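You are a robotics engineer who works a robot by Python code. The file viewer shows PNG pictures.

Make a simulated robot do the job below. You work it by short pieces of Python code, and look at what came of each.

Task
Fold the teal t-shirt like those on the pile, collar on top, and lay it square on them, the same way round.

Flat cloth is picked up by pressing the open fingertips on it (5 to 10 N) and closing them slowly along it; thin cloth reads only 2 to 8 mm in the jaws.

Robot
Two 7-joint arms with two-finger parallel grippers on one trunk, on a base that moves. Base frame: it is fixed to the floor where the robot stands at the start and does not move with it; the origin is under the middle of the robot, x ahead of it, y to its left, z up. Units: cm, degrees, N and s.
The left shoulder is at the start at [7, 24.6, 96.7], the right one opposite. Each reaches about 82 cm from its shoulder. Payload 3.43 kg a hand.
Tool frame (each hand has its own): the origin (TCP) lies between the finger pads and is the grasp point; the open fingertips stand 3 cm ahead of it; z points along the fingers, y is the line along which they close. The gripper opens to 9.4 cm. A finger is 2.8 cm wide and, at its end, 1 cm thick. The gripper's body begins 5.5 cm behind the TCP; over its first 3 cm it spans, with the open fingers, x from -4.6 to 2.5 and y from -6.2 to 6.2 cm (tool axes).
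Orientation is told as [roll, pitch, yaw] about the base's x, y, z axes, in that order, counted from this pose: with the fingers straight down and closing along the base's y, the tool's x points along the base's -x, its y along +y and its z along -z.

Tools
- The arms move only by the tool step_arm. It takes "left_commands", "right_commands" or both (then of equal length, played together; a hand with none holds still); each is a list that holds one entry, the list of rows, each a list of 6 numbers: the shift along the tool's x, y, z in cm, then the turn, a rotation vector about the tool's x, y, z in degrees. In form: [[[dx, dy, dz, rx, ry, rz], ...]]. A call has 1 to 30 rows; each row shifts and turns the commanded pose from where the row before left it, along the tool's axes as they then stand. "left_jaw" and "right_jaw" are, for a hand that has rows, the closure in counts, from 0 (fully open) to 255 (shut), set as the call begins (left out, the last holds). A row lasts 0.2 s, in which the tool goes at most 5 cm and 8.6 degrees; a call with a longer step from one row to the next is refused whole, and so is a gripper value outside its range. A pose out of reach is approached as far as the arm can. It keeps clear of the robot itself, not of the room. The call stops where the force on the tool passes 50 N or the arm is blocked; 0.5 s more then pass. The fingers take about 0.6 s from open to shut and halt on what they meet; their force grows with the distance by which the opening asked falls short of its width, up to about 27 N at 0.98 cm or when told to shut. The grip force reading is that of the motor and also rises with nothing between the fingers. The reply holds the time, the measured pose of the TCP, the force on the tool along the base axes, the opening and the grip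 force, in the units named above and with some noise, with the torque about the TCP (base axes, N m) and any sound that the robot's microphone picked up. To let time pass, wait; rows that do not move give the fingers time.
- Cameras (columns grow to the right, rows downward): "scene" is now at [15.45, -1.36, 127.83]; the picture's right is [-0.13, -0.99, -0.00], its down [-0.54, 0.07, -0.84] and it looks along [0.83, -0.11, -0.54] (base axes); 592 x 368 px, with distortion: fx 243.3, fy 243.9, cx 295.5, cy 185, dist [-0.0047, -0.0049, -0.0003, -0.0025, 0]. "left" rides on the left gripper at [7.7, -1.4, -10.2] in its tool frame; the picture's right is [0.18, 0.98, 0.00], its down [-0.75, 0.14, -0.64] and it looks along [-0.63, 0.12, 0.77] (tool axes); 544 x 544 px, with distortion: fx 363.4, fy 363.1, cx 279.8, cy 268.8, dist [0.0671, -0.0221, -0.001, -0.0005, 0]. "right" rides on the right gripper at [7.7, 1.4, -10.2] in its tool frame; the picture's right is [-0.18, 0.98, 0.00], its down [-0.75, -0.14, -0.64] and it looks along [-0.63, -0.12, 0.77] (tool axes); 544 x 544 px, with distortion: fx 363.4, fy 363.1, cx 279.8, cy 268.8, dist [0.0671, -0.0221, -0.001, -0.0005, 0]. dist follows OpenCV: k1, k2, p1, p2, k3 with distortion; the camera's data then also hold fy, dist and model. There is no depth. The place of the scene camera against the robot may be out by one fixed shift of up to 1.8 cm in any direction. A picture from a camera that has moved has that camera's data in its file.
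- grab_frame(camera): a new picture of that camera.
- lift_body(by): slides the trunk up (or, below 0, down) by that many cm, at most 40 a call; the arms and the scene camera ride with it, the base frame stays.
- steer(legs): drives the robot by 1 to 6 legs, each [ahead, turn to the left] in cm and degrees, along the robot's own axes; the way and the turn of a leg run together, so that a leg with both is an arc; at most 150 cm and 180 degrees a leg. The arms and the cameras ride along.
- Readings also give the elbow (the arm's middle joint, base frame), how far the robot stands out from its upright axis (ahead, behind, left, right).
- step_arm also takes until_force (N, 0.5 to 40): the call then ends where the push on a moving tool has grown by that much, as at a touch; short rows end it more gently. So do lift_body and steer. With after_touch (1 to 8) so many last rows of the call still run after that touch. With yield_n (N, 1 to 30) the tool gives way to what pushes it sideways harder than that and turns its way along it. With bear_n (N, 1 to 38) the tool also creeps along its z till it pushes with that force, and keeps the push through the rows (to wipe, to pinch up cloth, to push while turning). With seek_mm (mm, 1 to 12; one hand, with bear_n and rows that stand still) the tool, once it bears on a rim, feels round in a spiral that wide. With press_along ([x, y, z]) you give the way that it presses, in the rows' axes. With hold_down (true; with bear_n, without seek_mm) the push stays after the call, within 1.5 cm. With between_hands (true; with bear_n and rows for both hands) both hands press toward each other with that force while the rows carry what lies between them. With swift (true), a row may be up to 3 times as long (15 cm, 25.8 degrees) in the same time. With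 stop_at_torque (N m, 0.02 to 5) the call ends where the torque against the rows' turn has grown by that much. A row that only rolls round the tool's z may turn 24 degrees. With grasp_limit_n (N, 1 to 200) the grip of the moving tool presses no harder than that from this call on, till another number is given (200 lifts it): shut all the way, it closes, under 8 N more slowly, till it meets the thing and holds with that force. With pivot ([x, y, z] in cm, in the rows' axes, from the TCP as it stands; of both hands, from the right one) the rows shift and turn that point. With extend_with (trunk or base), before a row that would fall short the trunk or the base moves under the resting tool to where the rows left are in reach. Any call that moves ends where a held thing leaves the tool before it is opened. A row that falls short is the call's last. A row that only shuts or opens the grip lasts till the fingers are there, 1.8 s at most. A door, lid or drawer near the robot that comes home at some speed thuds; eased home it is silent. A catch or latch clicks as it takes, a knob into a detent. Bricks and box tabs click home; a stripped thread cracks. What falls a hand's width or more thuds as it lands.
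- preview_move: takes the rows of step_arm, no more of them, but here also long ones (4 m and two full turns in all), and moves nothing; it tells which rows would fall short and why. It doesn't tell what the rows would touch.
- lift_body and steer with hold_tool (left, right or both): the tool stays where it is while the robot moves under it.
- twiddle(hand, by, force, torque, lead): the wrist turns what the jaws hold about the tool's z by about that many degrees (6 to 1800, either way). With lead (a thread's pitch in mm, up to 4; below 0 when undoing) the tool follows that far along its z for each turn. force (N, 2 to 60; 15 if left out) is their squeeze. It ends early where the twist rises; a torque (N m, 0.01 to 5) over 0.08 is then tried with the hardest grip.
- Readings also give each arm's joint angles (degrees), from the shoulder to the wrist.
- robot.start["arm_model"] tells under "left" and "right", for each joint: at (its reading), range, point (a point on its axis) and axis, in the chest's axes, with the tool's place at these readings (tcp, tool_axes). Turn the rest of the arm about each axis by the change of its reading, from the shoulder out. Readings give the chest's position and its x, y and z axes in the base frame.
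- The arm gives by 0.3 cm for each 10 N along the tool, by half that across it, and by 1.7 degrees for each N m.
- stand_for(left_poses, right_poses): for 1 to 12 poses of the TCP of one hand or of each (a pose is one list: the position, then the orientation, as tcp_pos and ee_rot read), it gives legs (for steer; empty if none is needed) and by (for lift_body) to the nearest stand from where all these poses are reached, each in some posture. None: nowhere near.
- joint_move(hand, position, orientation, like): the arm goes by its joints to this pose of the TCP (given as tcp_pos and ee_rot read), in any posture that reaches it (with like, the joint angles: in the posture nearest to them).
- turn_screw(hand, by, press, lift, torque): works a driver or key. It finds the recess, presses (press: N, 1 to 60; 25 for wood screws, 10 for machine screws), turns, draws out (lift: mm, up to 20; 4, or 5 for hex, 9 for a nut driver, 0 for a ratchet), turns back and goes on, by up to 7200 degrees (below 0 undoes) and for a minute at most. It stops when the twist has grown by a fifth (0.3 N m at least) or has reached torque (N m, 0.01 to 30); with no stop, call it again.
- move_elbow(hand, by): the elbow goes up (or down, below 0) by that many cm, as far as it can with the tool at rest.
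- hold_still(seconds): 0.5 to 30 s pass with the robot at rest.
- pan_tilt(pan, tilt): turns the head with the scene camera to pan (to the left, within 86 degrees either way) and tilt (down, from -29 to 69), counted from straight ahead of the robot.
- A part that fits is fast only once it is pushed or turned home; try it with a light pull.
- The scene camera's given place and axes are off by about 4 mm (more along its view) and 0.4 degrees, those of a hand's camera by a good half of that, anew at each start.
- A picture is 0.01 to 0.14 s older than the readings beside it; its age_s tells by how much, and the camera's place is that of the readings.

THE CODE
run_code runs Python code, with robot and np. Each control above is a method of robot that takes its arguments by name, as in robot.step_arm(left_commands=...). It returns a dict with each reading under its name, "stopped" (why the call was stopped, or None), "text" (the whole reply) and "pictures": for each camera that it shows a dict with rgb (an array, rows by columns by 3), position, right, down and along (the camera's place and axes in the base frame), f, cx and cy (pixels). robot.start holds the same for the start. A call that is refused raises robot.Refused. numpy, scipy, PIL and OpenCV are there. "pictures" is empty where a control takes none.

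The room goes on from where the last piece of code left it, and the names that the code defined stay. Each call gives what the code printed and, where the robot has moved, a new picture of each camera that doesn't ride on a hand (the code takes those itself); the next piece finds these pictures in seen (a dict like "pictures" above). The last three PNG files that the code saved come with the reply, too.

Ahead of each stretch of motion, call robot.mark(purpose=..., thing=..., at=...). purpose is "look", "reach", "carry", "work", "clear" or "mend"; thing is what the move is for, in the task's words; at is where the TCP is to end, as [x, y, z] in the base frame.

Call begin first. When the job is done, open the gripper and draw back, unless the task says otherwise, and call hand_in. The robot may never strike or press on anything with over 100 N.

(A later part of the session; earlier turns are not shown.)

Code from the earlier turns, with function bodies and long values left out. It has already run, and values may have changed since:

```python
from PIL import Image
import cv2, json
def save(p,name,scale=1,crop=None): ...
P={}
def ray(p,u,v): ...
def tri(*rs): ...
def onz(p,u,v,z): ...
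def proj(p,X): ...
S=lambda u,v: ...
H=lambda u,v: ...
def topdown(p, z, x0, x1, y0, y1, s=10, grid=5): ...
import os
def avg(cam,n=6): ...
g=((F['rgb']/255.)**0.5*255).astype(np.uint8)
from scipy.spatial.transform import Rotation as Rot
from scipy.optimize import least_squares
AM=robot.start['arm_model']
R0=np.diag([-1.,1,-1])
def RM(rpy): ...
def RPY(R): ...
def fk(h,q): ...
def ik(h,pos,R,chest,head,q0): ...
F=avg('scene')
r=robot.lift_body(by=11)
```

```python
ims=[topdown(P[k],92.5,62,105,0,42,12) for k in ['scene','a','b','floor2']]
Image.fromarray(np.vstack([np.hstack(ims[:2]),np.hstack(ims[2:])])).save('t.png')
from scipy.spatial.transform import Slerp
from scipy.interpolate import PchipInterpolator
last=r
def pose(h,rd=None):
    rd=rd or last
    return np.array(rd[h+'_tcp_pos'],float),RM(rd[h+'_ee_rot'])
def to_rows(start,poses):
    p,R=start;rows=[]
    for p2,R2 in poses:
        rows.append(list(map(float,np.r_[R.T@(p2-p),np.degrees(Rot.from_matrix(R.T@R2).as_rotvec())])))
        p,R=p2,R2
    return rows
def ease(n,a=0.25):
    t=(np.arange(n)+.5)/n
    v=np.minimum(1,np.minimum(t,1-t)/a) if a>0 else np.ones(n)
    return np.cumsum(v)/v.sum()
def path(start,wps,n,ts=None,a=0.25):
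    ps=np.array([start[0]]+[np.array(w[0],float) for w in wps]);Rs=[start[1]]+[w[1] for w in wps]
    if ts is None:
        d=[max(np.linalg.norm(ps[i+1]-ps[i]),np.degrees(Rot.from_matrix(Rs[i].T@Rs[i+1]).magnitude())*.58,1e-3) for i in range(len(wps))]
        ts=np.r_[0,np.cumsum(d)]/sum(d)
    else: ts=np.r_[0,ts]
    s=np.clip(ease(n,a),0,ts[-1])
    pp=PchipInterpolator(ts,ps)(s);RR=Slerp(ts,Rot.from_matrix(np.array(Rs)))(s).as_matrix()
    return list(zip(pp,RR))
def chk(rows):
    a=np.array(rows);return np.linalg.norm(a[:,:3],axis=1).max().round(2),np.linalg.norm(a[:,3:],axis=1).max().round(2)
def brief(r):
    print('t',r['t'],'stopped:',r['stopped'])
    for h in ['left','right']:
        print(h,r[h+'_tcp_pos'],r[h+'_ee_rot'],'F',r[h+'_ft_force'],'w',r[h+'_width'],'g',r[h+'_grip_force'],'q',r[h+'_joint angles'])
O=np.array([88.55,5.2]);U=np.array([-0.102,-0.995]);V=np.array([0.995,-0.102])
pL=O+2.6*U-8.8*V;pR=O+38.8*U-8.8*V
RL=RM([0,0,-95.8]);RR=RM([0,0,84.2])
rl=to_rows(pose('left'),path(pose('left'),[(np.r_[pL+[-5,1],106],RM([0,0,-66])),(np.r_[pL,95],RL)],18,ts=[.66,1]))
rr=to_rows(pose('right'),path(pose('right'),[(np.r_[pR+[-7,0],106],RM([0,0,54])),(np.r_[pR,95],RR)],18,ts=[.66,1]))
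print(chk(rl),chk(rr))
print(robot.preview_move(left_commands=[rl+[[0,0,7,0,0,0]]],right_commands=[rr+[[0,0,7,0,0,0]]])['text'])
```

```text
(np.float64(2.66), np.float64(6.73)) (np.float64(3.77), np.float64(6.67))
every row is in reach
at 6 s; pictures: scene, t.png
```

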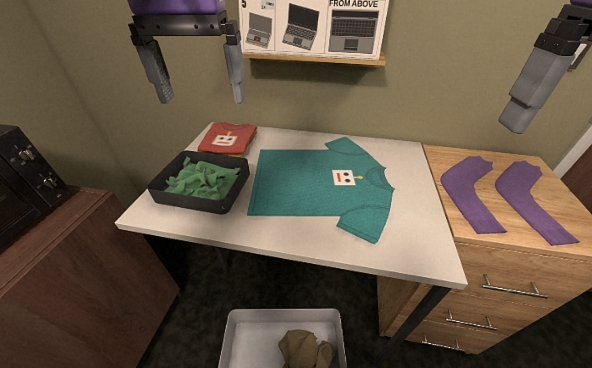

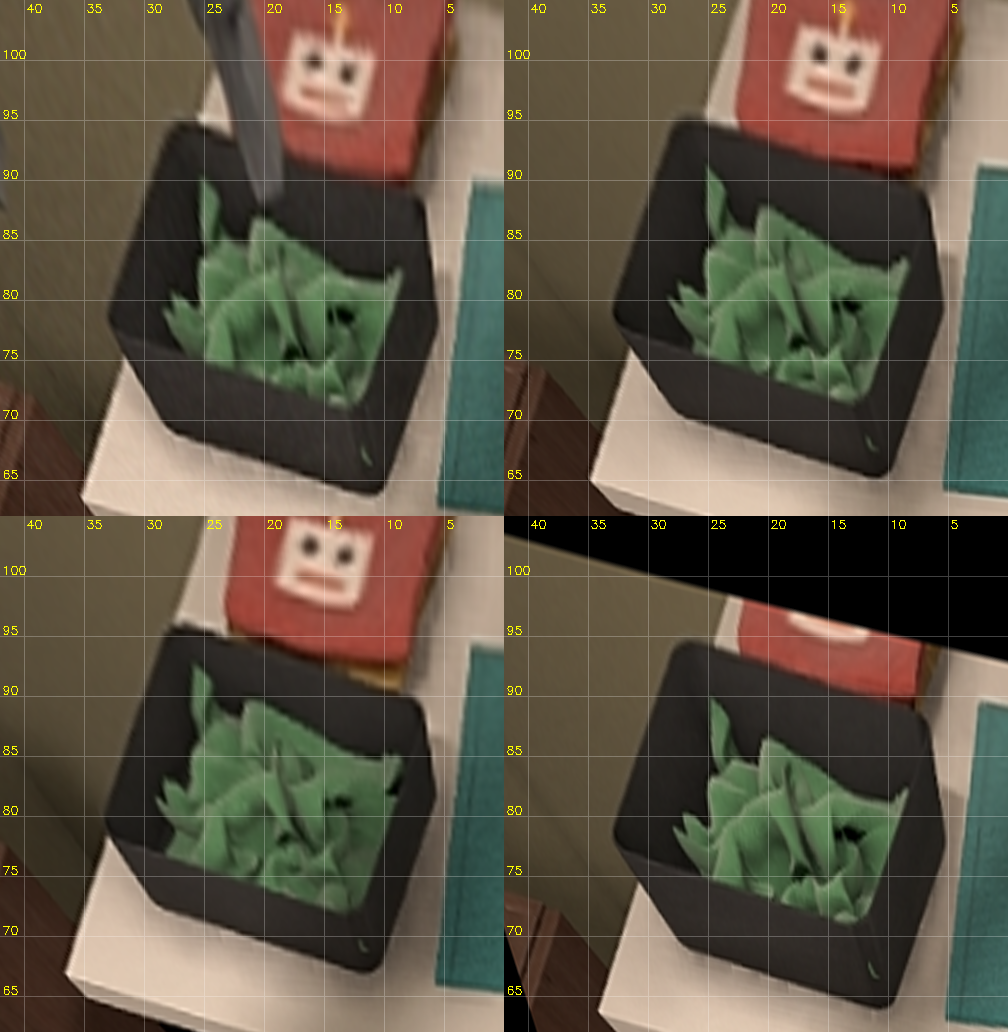

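```python
robot.mark(purpose='reach',thing='teal t-shirt',at=[float(pL[0]),float(pL[1]),88.5])
last=robot.step_arm(left_commands=[rl],right_commands=[rr],left_jaw=62,right_jaw=62)
brief(last)
P['l1']=avg('left',3);P['r1']=avg('right',3)
Image.fromarray(np.hstack([P['l1']['rgb'],P['r1']['rgb']])).save('h.png')
Image.fromarray(np.hstack([topdown(P['l1'],85.5,62,100,-12,16,20),topdown(P['r1'],85.5,56,94,-46,-18,20)])).save('t.png')
```

```text
t 10.3 stopped: None
left [79.52, 3.6, 95.03] [0.0, -0.1, -95.6] F [0.3, -0.3, 0.3] w 7.1 g 0.0 q [101.4, 0.3, 67.6, 26.0, -29.1, -110.6, -30.3]
right [75.84, -32.48, 95.09] [-0.2, 0.0, 84.3] F [0.1, -0.7, 0.1] w 7.1 g 0.2 q [92.9, 22.2, 98.6, 40.8, -54.0, -121.5, -29.9]
at 10 s; pictures: scene, h.png, t.png
```

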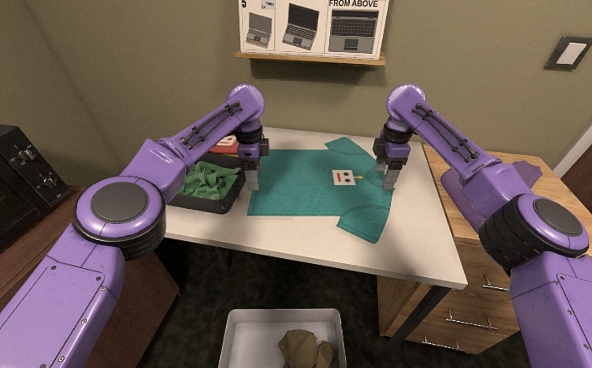

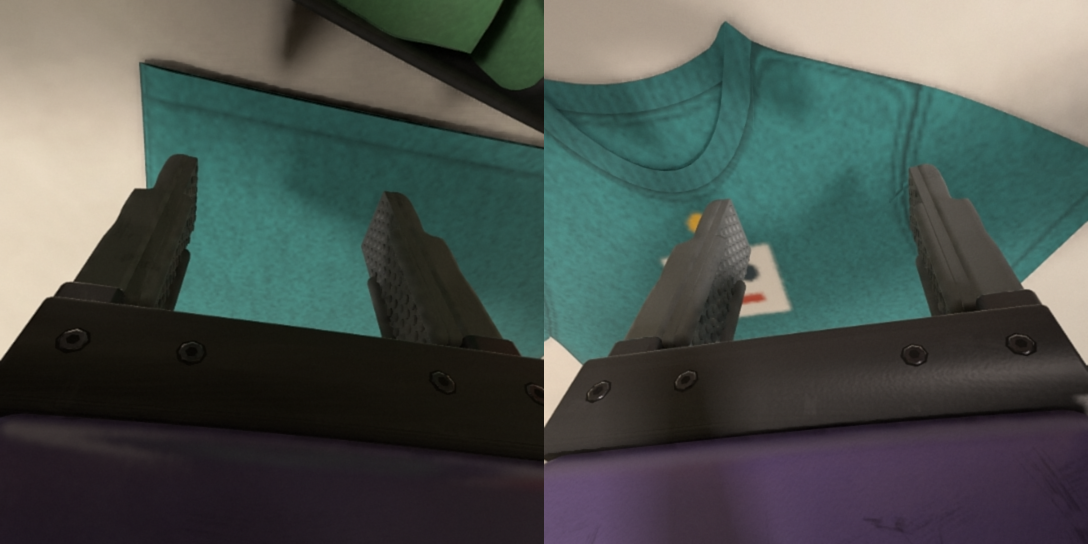

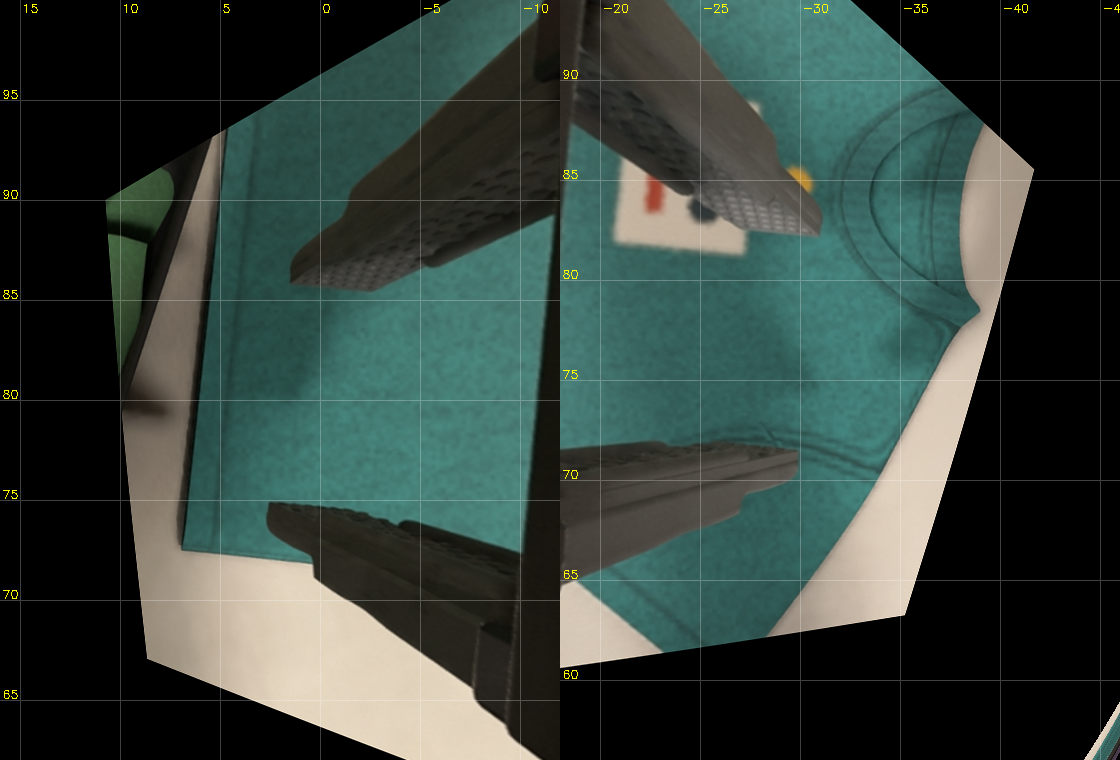

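```python
pL=np.array([79.8,3.8]);pR=np.array([75.7,-33.3])
rl=to_rows(pose('left'),path(pose('left'),[(np.r_[pL,89.6],RL)],5))
rr=to_rows(pose('right'),path(pose('right'),[(np.r_[pR,89.6],RR)],5))
last=robot.step_arm(left_commands=[rl],right_commands=[rr])
brief(last)
Z=[0,0,0,0,0,0]
if last['stopped'] is None and abs(last['left_ft_force'][2])<10 and abs(last['right_ft_force'][2])<10:
    last=robot.step_arm(left_commands=[[Z]*4],right_commands=[[Z]*4],bear_n=7)
    print(last['text'])
P['l1']=avg('left',3);P['r1']=avg('right',3)
Image.fromarray(np.hstack([P['l1']['rgb'],P['r1']['rgb']])).save('h.png')
```

```text
t 11.9 stopped: None
left [79.8, 3.8, 89.61] [0.0, -0.1, -96.0] F [0.3, -0.1, 0.4] w 7.1 g 0.0 q [96.2, 1.2, 68.9, 27.3, -35.8, -104.1, -33.4]
right [75.66, -33.28, 89.63] [0.3, 0.0, 84.2] F [0.4, -1.2, -0.4] w 7.1 g 0.0 q [87.3, 23.9, 99.3, 42.5, -59.4, -115.2, -33.6]
t: 13.1
left_tcp_pos: [79.85, 3.75, 88.63]
left_ee_rot: [-0.1, -0.1, -96.1]
left_ft_force: [0.3, -0.2, 0.2]
left_mean force: [0.27, -0.19, 0.46]
left_torque: [0.02, 0.06, 0.01]
left_width: 7.1
left_grip_force: 0.0
left_joint angles: [95.2, 0.8, 68.5, 26.6, -36.1, -103.0, -34.3]
left_elbow: [49.5, 18.0, 109.3]
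right_tcp_pos: [75.75, -33.32, 88.46]
right_ee_rot: [0.4, 0.0, 84.2]
right_ft_force: [0.3, -0.9, -0.1]
right_mean force: [0.87, -0.88, -0.07]
right_torque: [0.13, 0.04, 0.02]
right_width: 7.1
right_grip_force: 0.0
right_joint angles: [86.4, 23.6, 98.7, 41.9, -60.2, -113.4, -34.8]
right_elbow: [42.5, -37.4, 106.5]
left joints allow a turn about the tool's z of: [140.0, -210.0]
right joints allow a turn about the tool's z of: [210.0, -140.0]
trunk travel left (down, up): [-65.7, 18.3]
robot x, y, heading: [11.48, -0.47, -5.8]
stands out: [74.0, 27.0, 31.0, 40.0]
chest position: [11.45, -0.57, 107.75]
chest axes: [[0.9949, -0.1011, -0.0003], [0.1011, 0.9949, 0.0001], [0.0003, -0.0001, 1.0]]
head pan, tilt: [0.0, 42.0]
at 13 s; pictures: scene, h.png
```

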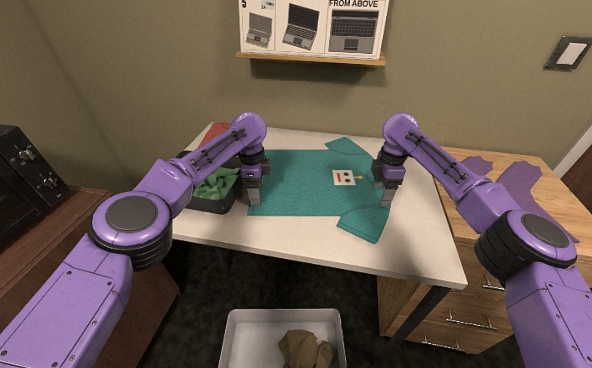

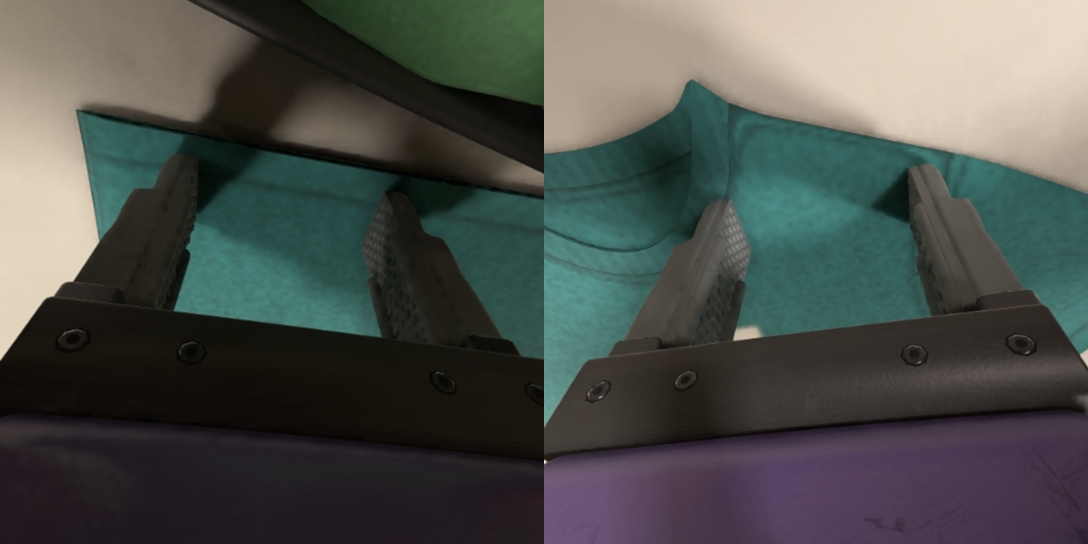

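```python
last=robot.step_arm(left_commands=[[Z]*7],right_commands=[[Z]*7],bear_n=7)
brief(last);print(last.get('left_mean force'),last.get('right_mean force'),last['left_torque'],last['right_torque'])
P['l1']=avg('left',3);P['r1']=avg('right',3)
Image.fromarray(np.hstack([P['l1']['rgb'],P['r1']['rgb']])).save('h.png')
```

```text
t 14.6 stopped: None
left [79.81, 3.77, 88.27] [0.1, -0.1, -96.0] F [1.7, -0.8, 7.3] w 7.09 g 0.0 q [94.8, 0.7, 68.1, 26.5, -36.4, -102.2, -34.6]
right [75.66, -33.27, 88.22] [-0.1, 0.0, 84.2] F [2.5, -1.4, 6.7] w 7.1 g 0.3 q [86.2, 24.1, 98.3, 42.8, -60.6, -112.3, -34.9]
[1.14, -0.42, 4.63] [2.01, -1.21, 5.21] [0.12, 0.02, -0.01] [0.05, 0.07, 0.0]
at 15 s; pictures: scene, h.png
```

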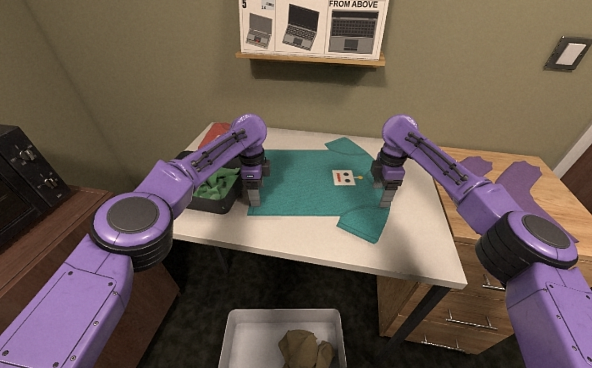

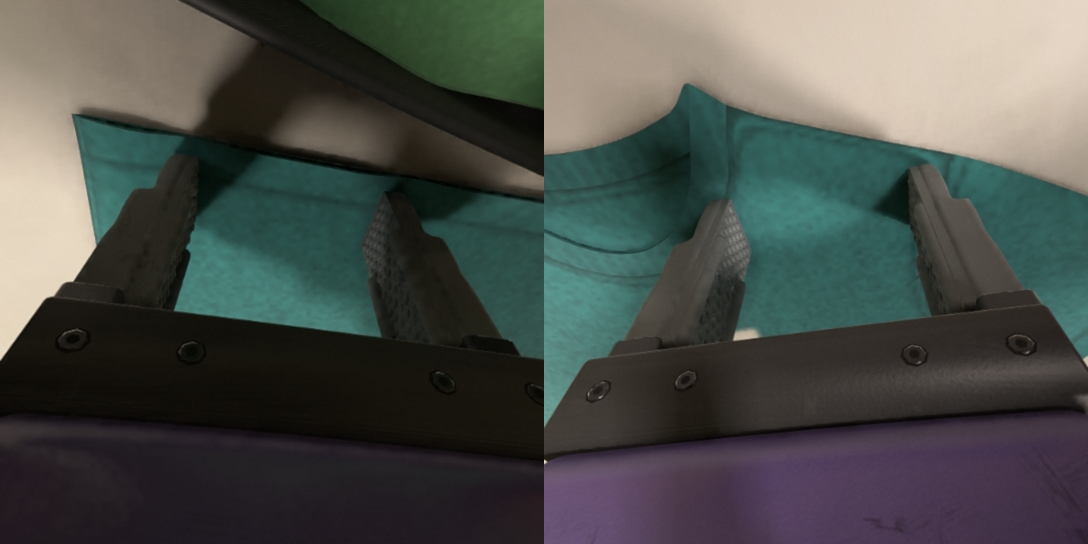

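```python
robot.mark(purpose='work',thing='teal t-shirt',at=[79.8,3.8,88.3])
last=robot.step_arm(left_commands=[[Z]*10],right_commands=[[Z]*10],bear_n=7,left_jaw=255,right_jaw=255,grasp_limit_n=7.5)
brief(last)
def hands(n=3):
    P['l']=avg('left',n);P['r']=avg('right',n)
    Image.fromarray(np.hstack([P['l']['rgb'],P['r']['rgb']])).save('h.png')
def scene(crop=(130,70,450,290),s=4,n=8):
    P['s']=avg('scene',n);save(P['s'],'s.png',s,crop)
hands();scene()
```

```text
t 21.4 stopped: None
left [79.7, 3.82, 88.28] [0.3, 0.0, -95.7] F [-0.3, -0.8, 7.0] w 0.81 g 5.3 q [95.2, 1.1, 67.3, 27.4, -36.0, -101.6, -34.2]
right [75.6, -33.22, 88.23] [-0.1, -0.3, 84.2] F [0.7, 0.7, 6.7] w 0.46 g 9.3 q [86.5, 24.0, 97.4, 42.4, -59.8, -111.8, -35.4]
at 21 s; pictures: scene, h.png, s.png
```

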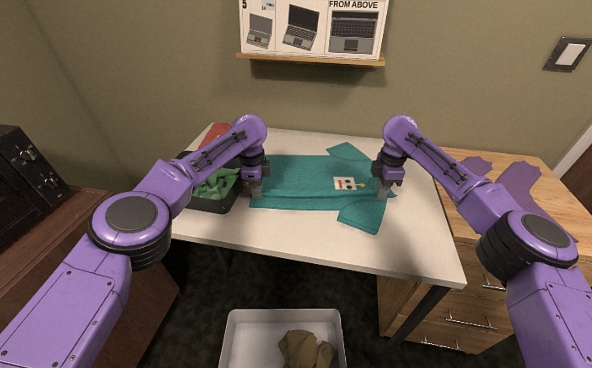

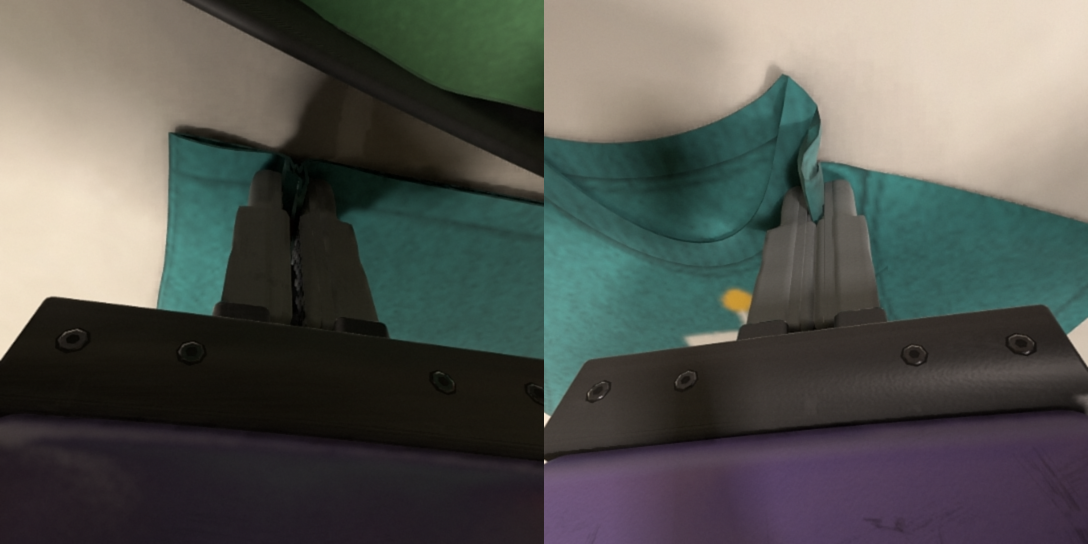

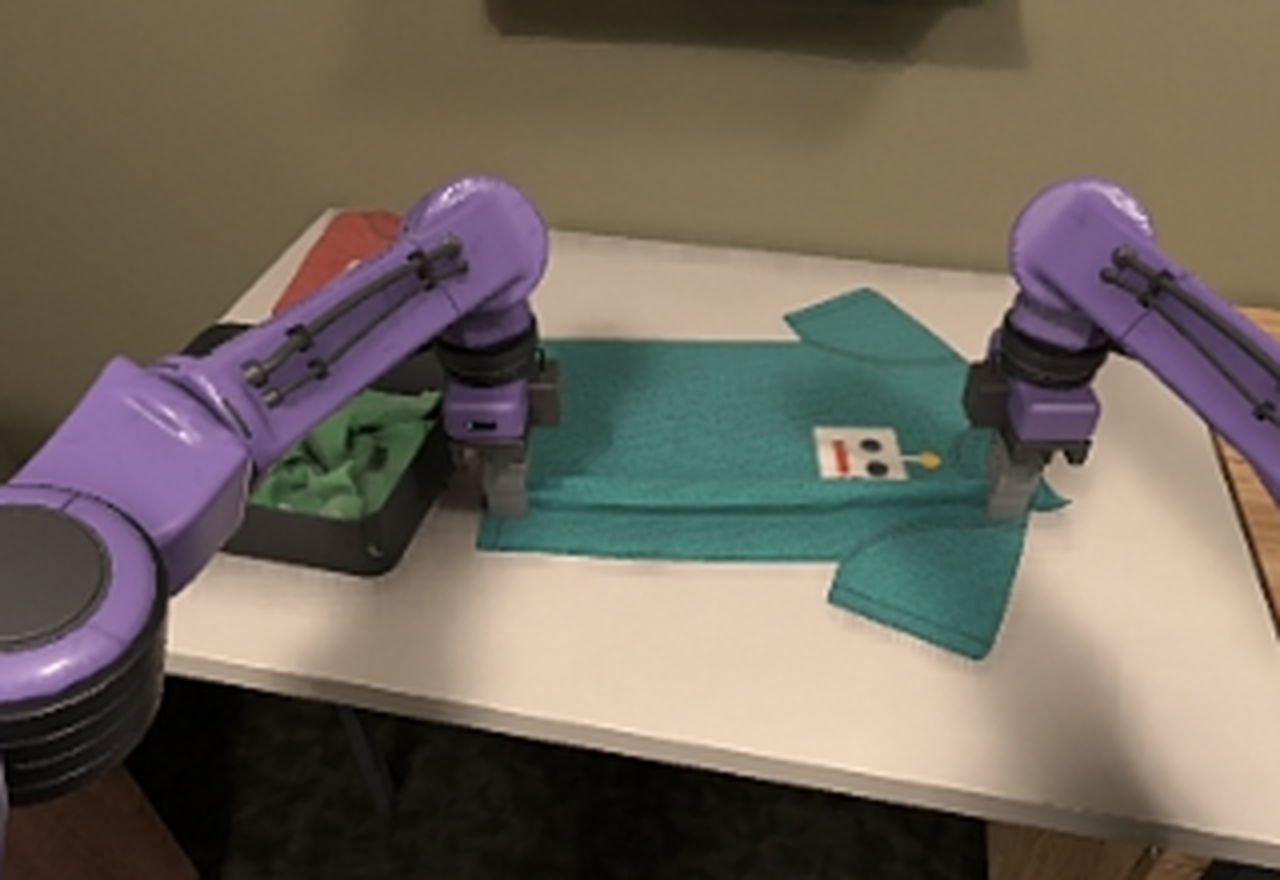

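```python
hands(10)
def gam(p,g=.6):
    q=dict(p);q['rgb']=((p['rgb']/255.)**g*255).astype(np.uint8);return q
save(gam(P['l']),'a.png',4,(150,100,430,280))
save(gam(P['r']),'b.png',4,(150,50,430,260))
```

```text
at 21 s; pictures: h.png, a.png, b.png
```

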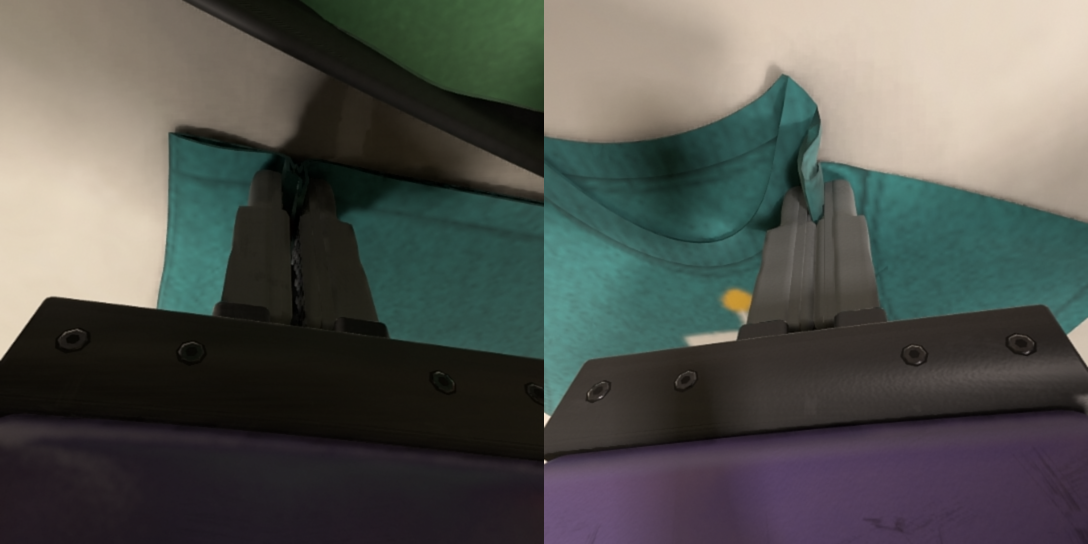

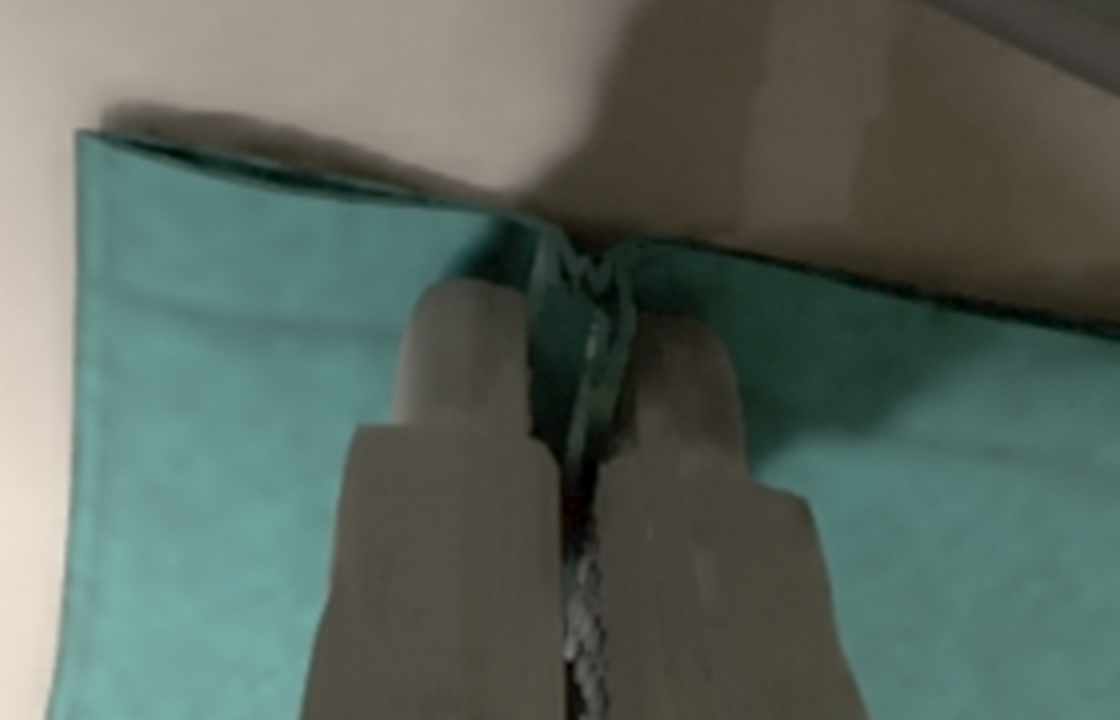

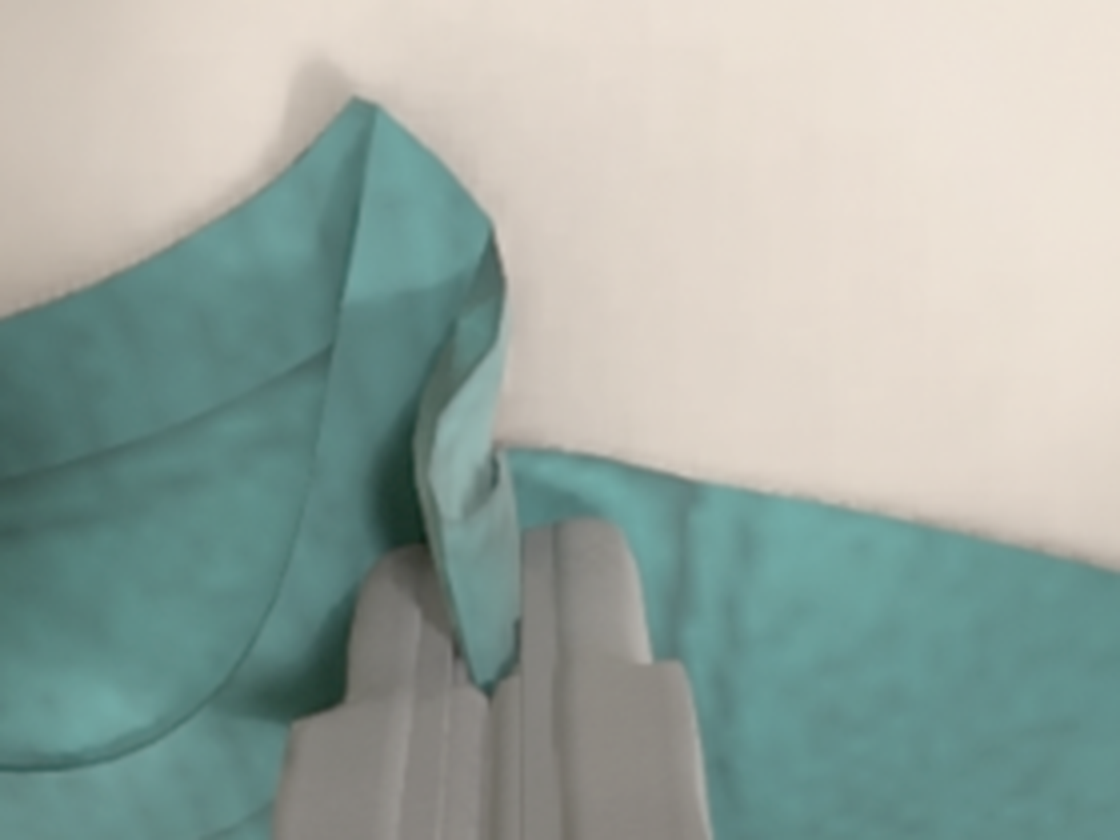

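```python
uL=float(np.dot(U,[79.7,3.82]));uR=float(np.dot(U,[75.6,-33.22]));print(uL,uR,np.dot(V,[79.7,3.82]),np.dot(V,[75.6,-33.22]))
ang=np.degrees(np.arctan2(V[1],V[0]));V=V/np.linalg.norm(V);U=np.array([V[1],-V[0]])
uL=float(np.dot(U,[79.7,3.82]));uR=float(np.dot(U,[75.6,-33.22]))
def Rz(a): return Rot.from_euler('z',a,degrees=True).as_matrix()
def Ry(a): return Rot.from_euler('y',a,degrees=True).as_matrix()
def Rx(a): return Rot.from_euler('x',a,degrees=True).as_matrix()
def hp(h,s,z,tilt,spread=0.3):
    # fingertip at s along V, height z; fingers tilted ahead by tilt
    u=uL-spread if h=='left' else uR+spread
    R=Rz(ang)@Ry(-tilt)@Rz(-90 if h=='left' else 90)@R0
    T=np.r_[u*U+s*V,z]
    return T-3*R[:,2],R
def both(wps,n,ts=None,a=.25,spread=.3):
    out={}
    for h in ['left','right']:
        out[h]=to_rows(pose(h),path(pose(h),[hp(h,*w,spread=spread) for w in wps],n,ts,a))
    return out
m=both([(76,95,2),(64,121,8)],22,ts=[.28,1])
print(chk(m['left']),chk(m['right']))
print(robot.preview_move(left_commands=[m['left']],right_commands=[m['right']])['text'])
```

```text
-11.9303 25.3427 78.91186 78.61044
(np.float64(2.5), np.float64(0.5)) (np.float64(2.51), np.float64(0.5))
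every row is in reach
at 21 s; pictures: scene
```

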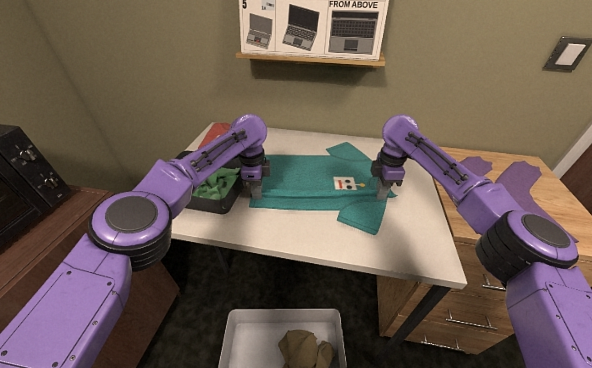

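```python
robot.mark(purpose='work',thing='teal t-shirt',at=list(map(float,hp('left',64,121,8)[0])))
last=robot.step_arm(left_commands=[m['left']],right_commands=[m['right']],left_jaw=255,right_jaw=255,grasp_limit_n=20)
brief(last)
hands();scene((110,20,470,320),3.5)
```

```text
t 26.4 stopped: None
left [64.82, 5.57, 123.64] [7.5, -0.1, -96.0] F [0.5, -1.0, -0.5] w 0.49 g 15.8 q [140.4, 17.5, 69.1, 61.0, -3.1, -132.1, -0.8]
right [60.9, -31.84, 123.49] [-7.5, 0.1, 84.0] F [-0.2, 0.2, -0.1] w 0.42 g 15.1 q [137.8, 37.2, 75.0, 68.0, -6.6, -144.5, -1.0]
at 27 s; pictures: scene, h.png, s.png
```

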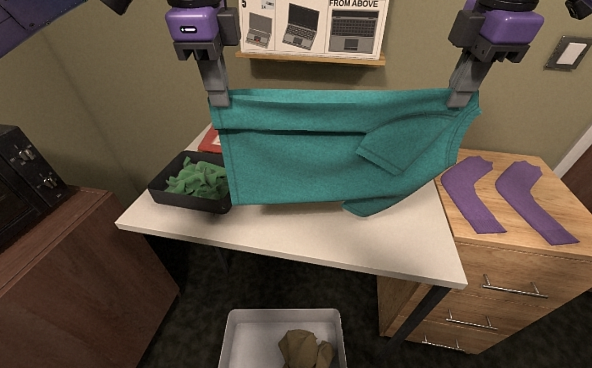

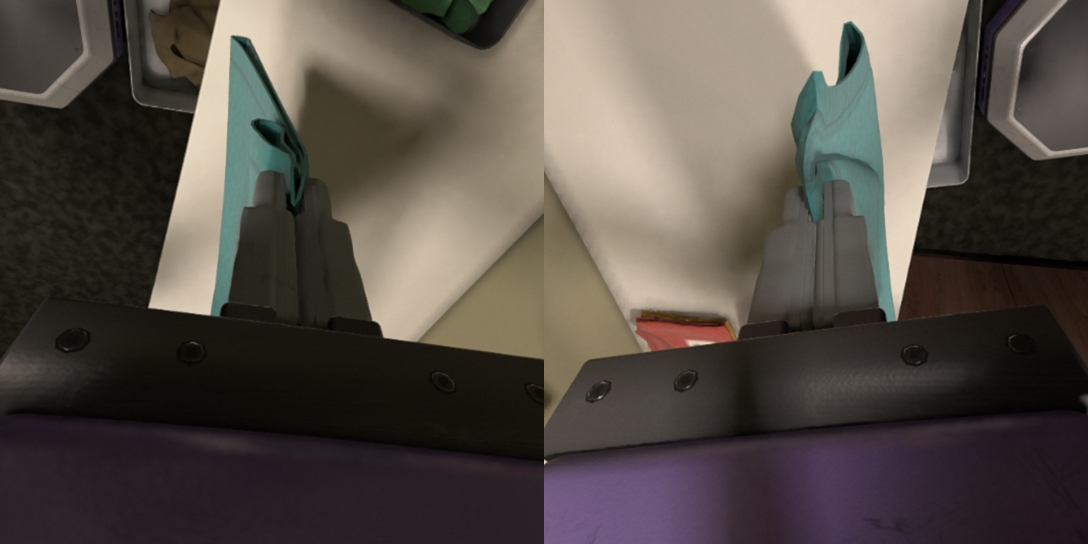

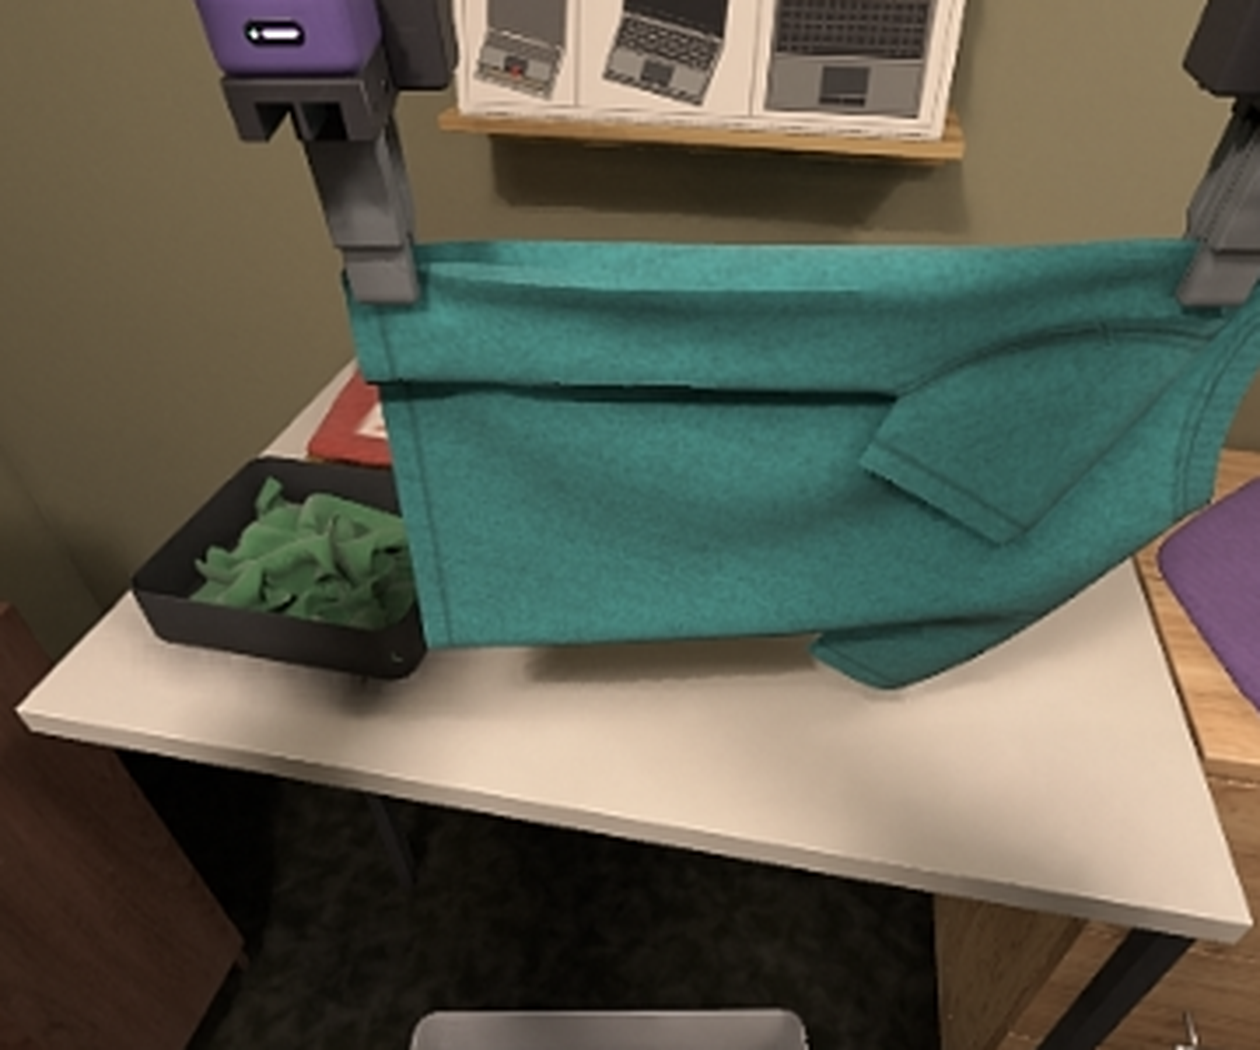

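```python
def usz(X): return np.array([np.dot(U,X[:2]),np.dot(V,X[:2]),X[2]])
S=lambda u,v:(110+(u+.5)/3.5-.5,20+(v+.5)/3.5-.5)
for n,a,c,b in [('hemB',(428,648),'l',(232,37)),('hemA',(367,382),'l',(252,124)),('tipB',(888,690),'r',(306,22)),('neckB',(1212,503),'r',(272,71))]:
    X,e=tri(ray(P['s'],*S(*a)),ray(P[c],*b));print(n,X,usz(X),np.round(e,2))
def ons(p,u,v,s):
    o,d=ray(p,u,v);return usz(o+d*(s-np.dot(V,o[:2]))/np.dot(V,d[:2]))
for a in [(428,648),(620,642),(815,632),(810,652),(888,690),(1002,545),(862,462),(897,395),(367,382),(640,385),(640,240)]:
    print(a,ons(P['s'],*S(*a),64))
save(gam(P['l'],.7),'a.png',3.5,(150,10,400,330))
save(gam(P['r'],.7),'b.png',3.5,(180,0,430,330))
```

```text
hemB [63.87  7.89 98.6 ] [-14.36  62.73  98.6 ] [0.13 0.13]
hemA [ 64.17   7.68 116.82] [-14.18  63.05 116.82] [0.12 0.12]
tipB [ 65.7  -29.57  84.02] [22.71 68.37 84.02] [5.09 5.09]
neckB [ 61.08 -35.6  109.7 ] [ 29.19  64.39 109.7 ] [1.42 1.42]
(428, 648) [-14.97  64.    97.17]
(620, 642) [-2.61 64.   97.73]
(815, 632) [ 9.77 64.   98.65]
(810, 652) [ 9.68 64.   96.8 ]
(888, 690) [15.46 64.   93.05]
(1002, 545) [ 19.69  64.   105.8 ]
(862, 462) [ 10.61  64.   111.52]
(897, 395) [ 11.71  64.   115.54]
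(367, 382) [-14.65  64.   116.22]
(640, 385) [ -1.17  64.   116.07]
(640, 240) [ -1.1   64.   123.19]
at 27 s; pictures: a.png, b.png
```

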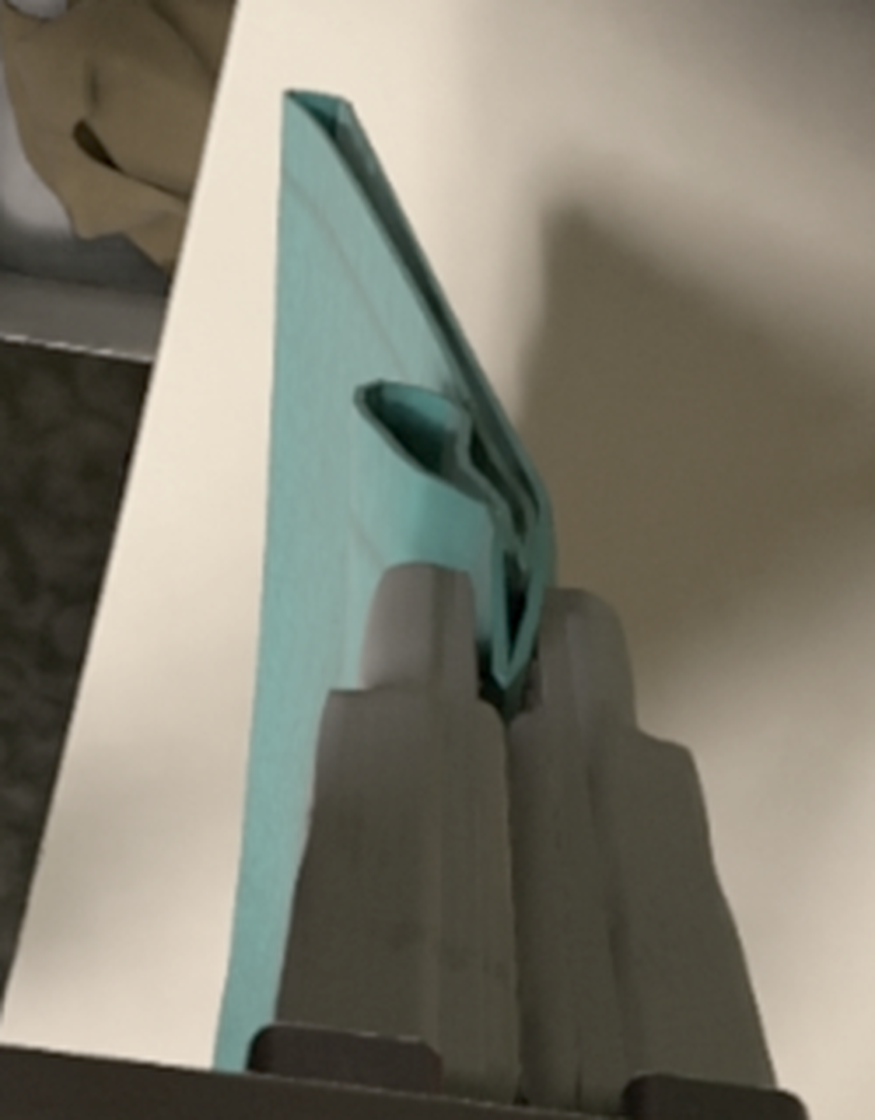

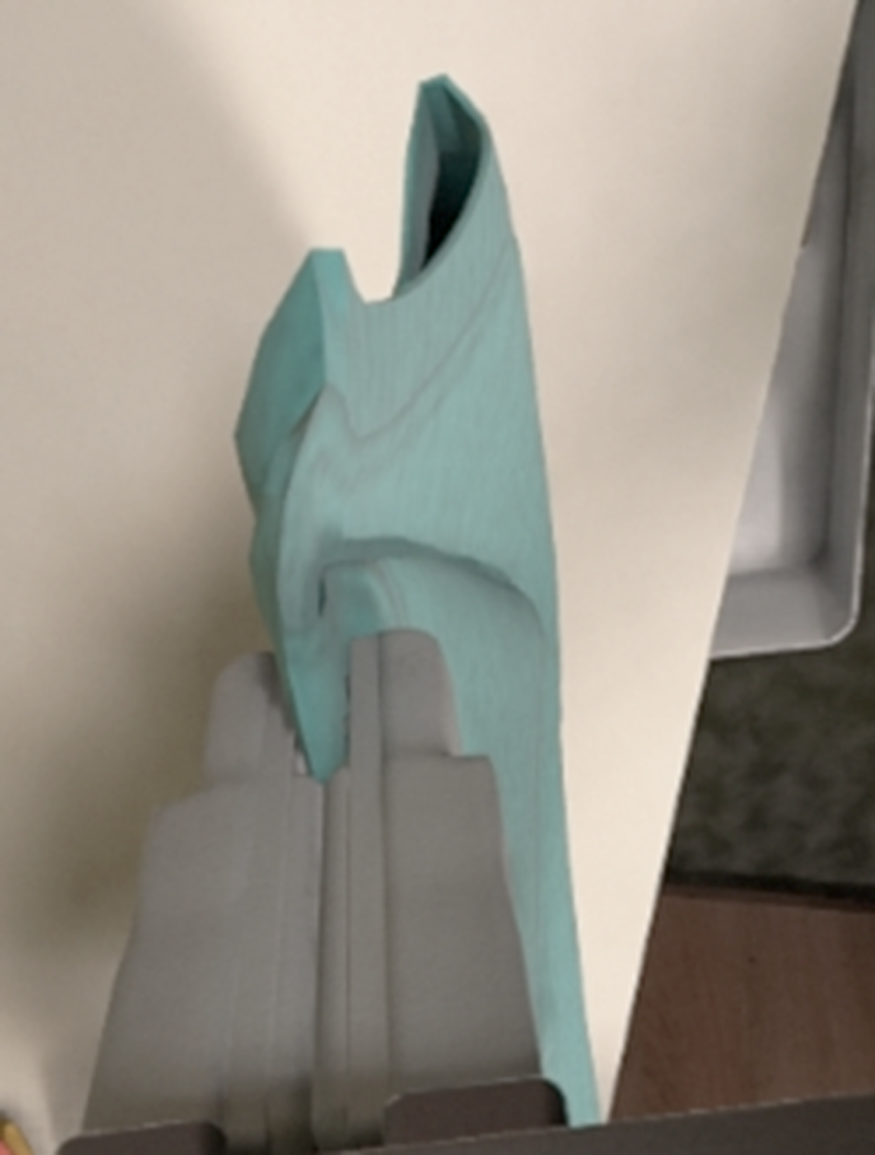

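```python
def W(u,s,z): return np.r_[u*U+s*V,z]
X,e=tri(ray(P['s'],*S(1212,503)),ray(P['r'],306,22));print(usz(X),e)
im=np.hstack([P['l']['rgb'],P['r']['rgb']]).copy()
for s_ in [62,64,66,68,70]:
    for a in [(888,690),(810,652)]:
        q=ons(P['s'],*S(*a),s_);X=W(*q)
        l=proj(P['l'],X)[0];r_=proj(P['r'],X)[0]
        print(s_,q,l,r_)
        cv2.circle(im,(int(l[0]),int(l[1])),3,(255,0,0),-1);cv2.circle(im,(int(r_[0])+544,int(r_[1])),3,(255,0,0),-1)
Image.fromarray(im).save('h.png')
save(P['s'],'s.png',8,(310,170,440,240))
```

```text
[ 30.09  63.28 109.34] [np.float64(0.05820751705288482), np.float64(0.05820751705285853)]
62 [14.61 62.   95.39] [205.19 275.86] [346.05 169.42]
62 [ 9.14 62.   98.94] [206.87 262.11] [349.46 229.01]
64 [15.46 64.   93.05] [219.36 270.15] [327.67 155.27]
64 [ 9.68 64.   96.8 ] [222.99 255.6 ] [331.52 216.13]
66 [16.31 66.   90.72] [232.11 265.01] [310.67 142.12]
66 [10.23 66.   94.67] [237.5  249.73] [314.97 204.2 ]
68 [17.16 68.   88.38] [243.67 260.35] [294.88 129.85]
68 [10.78 68.   92.53] [250.66 244.39] [299.64 193.12]
70 [18.01 70.   86.04] [254.18 256.11] [280.16 118.37]
70 [11.32 70.   90.39] [262.64 239.53] [285.38 182.78]
at 27 s; pictures: h.png, s.png
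```

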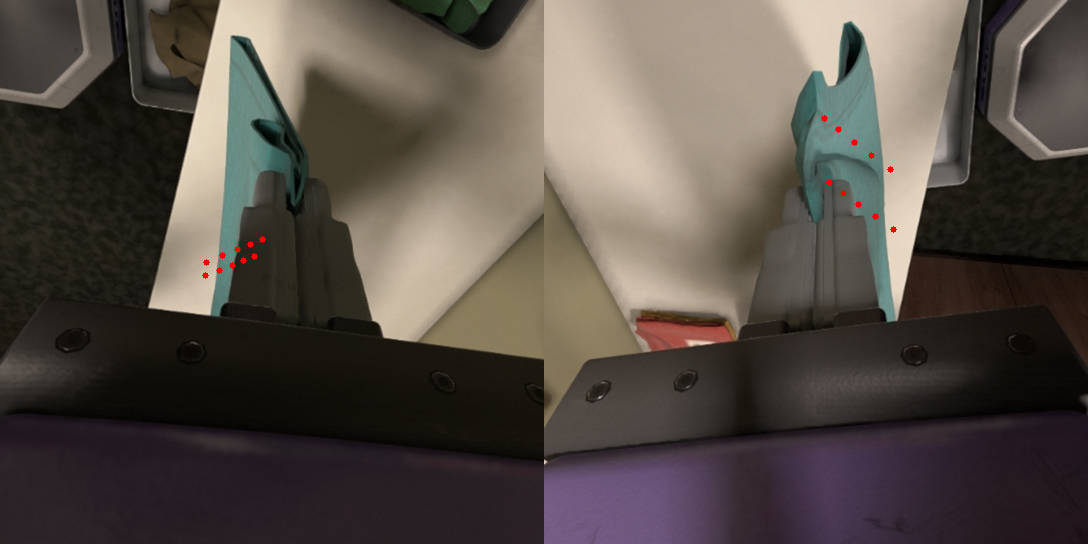

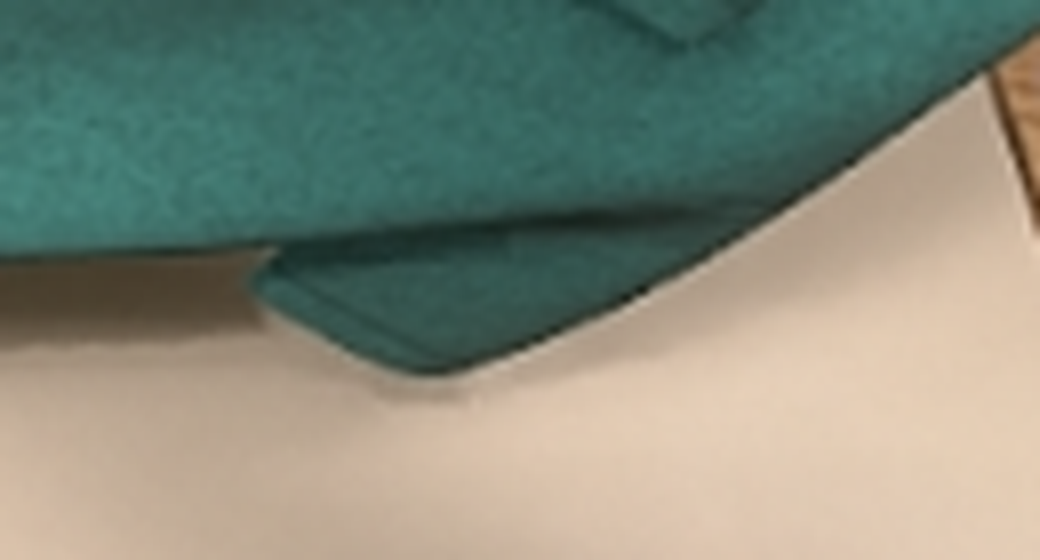

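```python
m=both([(58.7,118.8,8),(66,117.2,12),(73.5,109,20),(77.7,104.8,26),(81,101.2,30)],30,ts=[.22,.48,.76,.89,1],a=.12)
print(chk(m['left']),chk(m['right']))
t=robot.preview_move(left_commands=[m['left']],right_commands=[m['right']])['text'];print(t)
if t.startswith('every'):
    robot.mark(purpose='work',thing='teal t-shirt',at=list(map(float,hp('left',81,101.2,30)[0])))
    last=robot.step_arm(left_commands=[m['left']],right_commands=[m['right']])
    brief(last)
    hands();scene((170,90,450,280),4.5)
```

```text
(np.float64(1.72), np.float64(1.75)) (np.float64(1.72), np.float64(1.75))
every row is in reach
t 33.1 stopped: None
left [80.45, 4.07, 103.84] [30.1, 0.3, -96.1] F [0.5, -1.3, -0.4] w 0.49 g 15.3 q [115.9, 21.6, 70.3, 69.4, -62.8, -81.4, -19.4]
right [76.52, -33.7, 103.84] [-30.2, 0.3, 84.1] F [0.6, 0.3, 1.0] w 0.42 g 14.9 q [106.1, 42.4, 86.3, 75.4, -71.0, -89.1, -29.5]
at 34 s; pictures: scene, h.png, s.png
```

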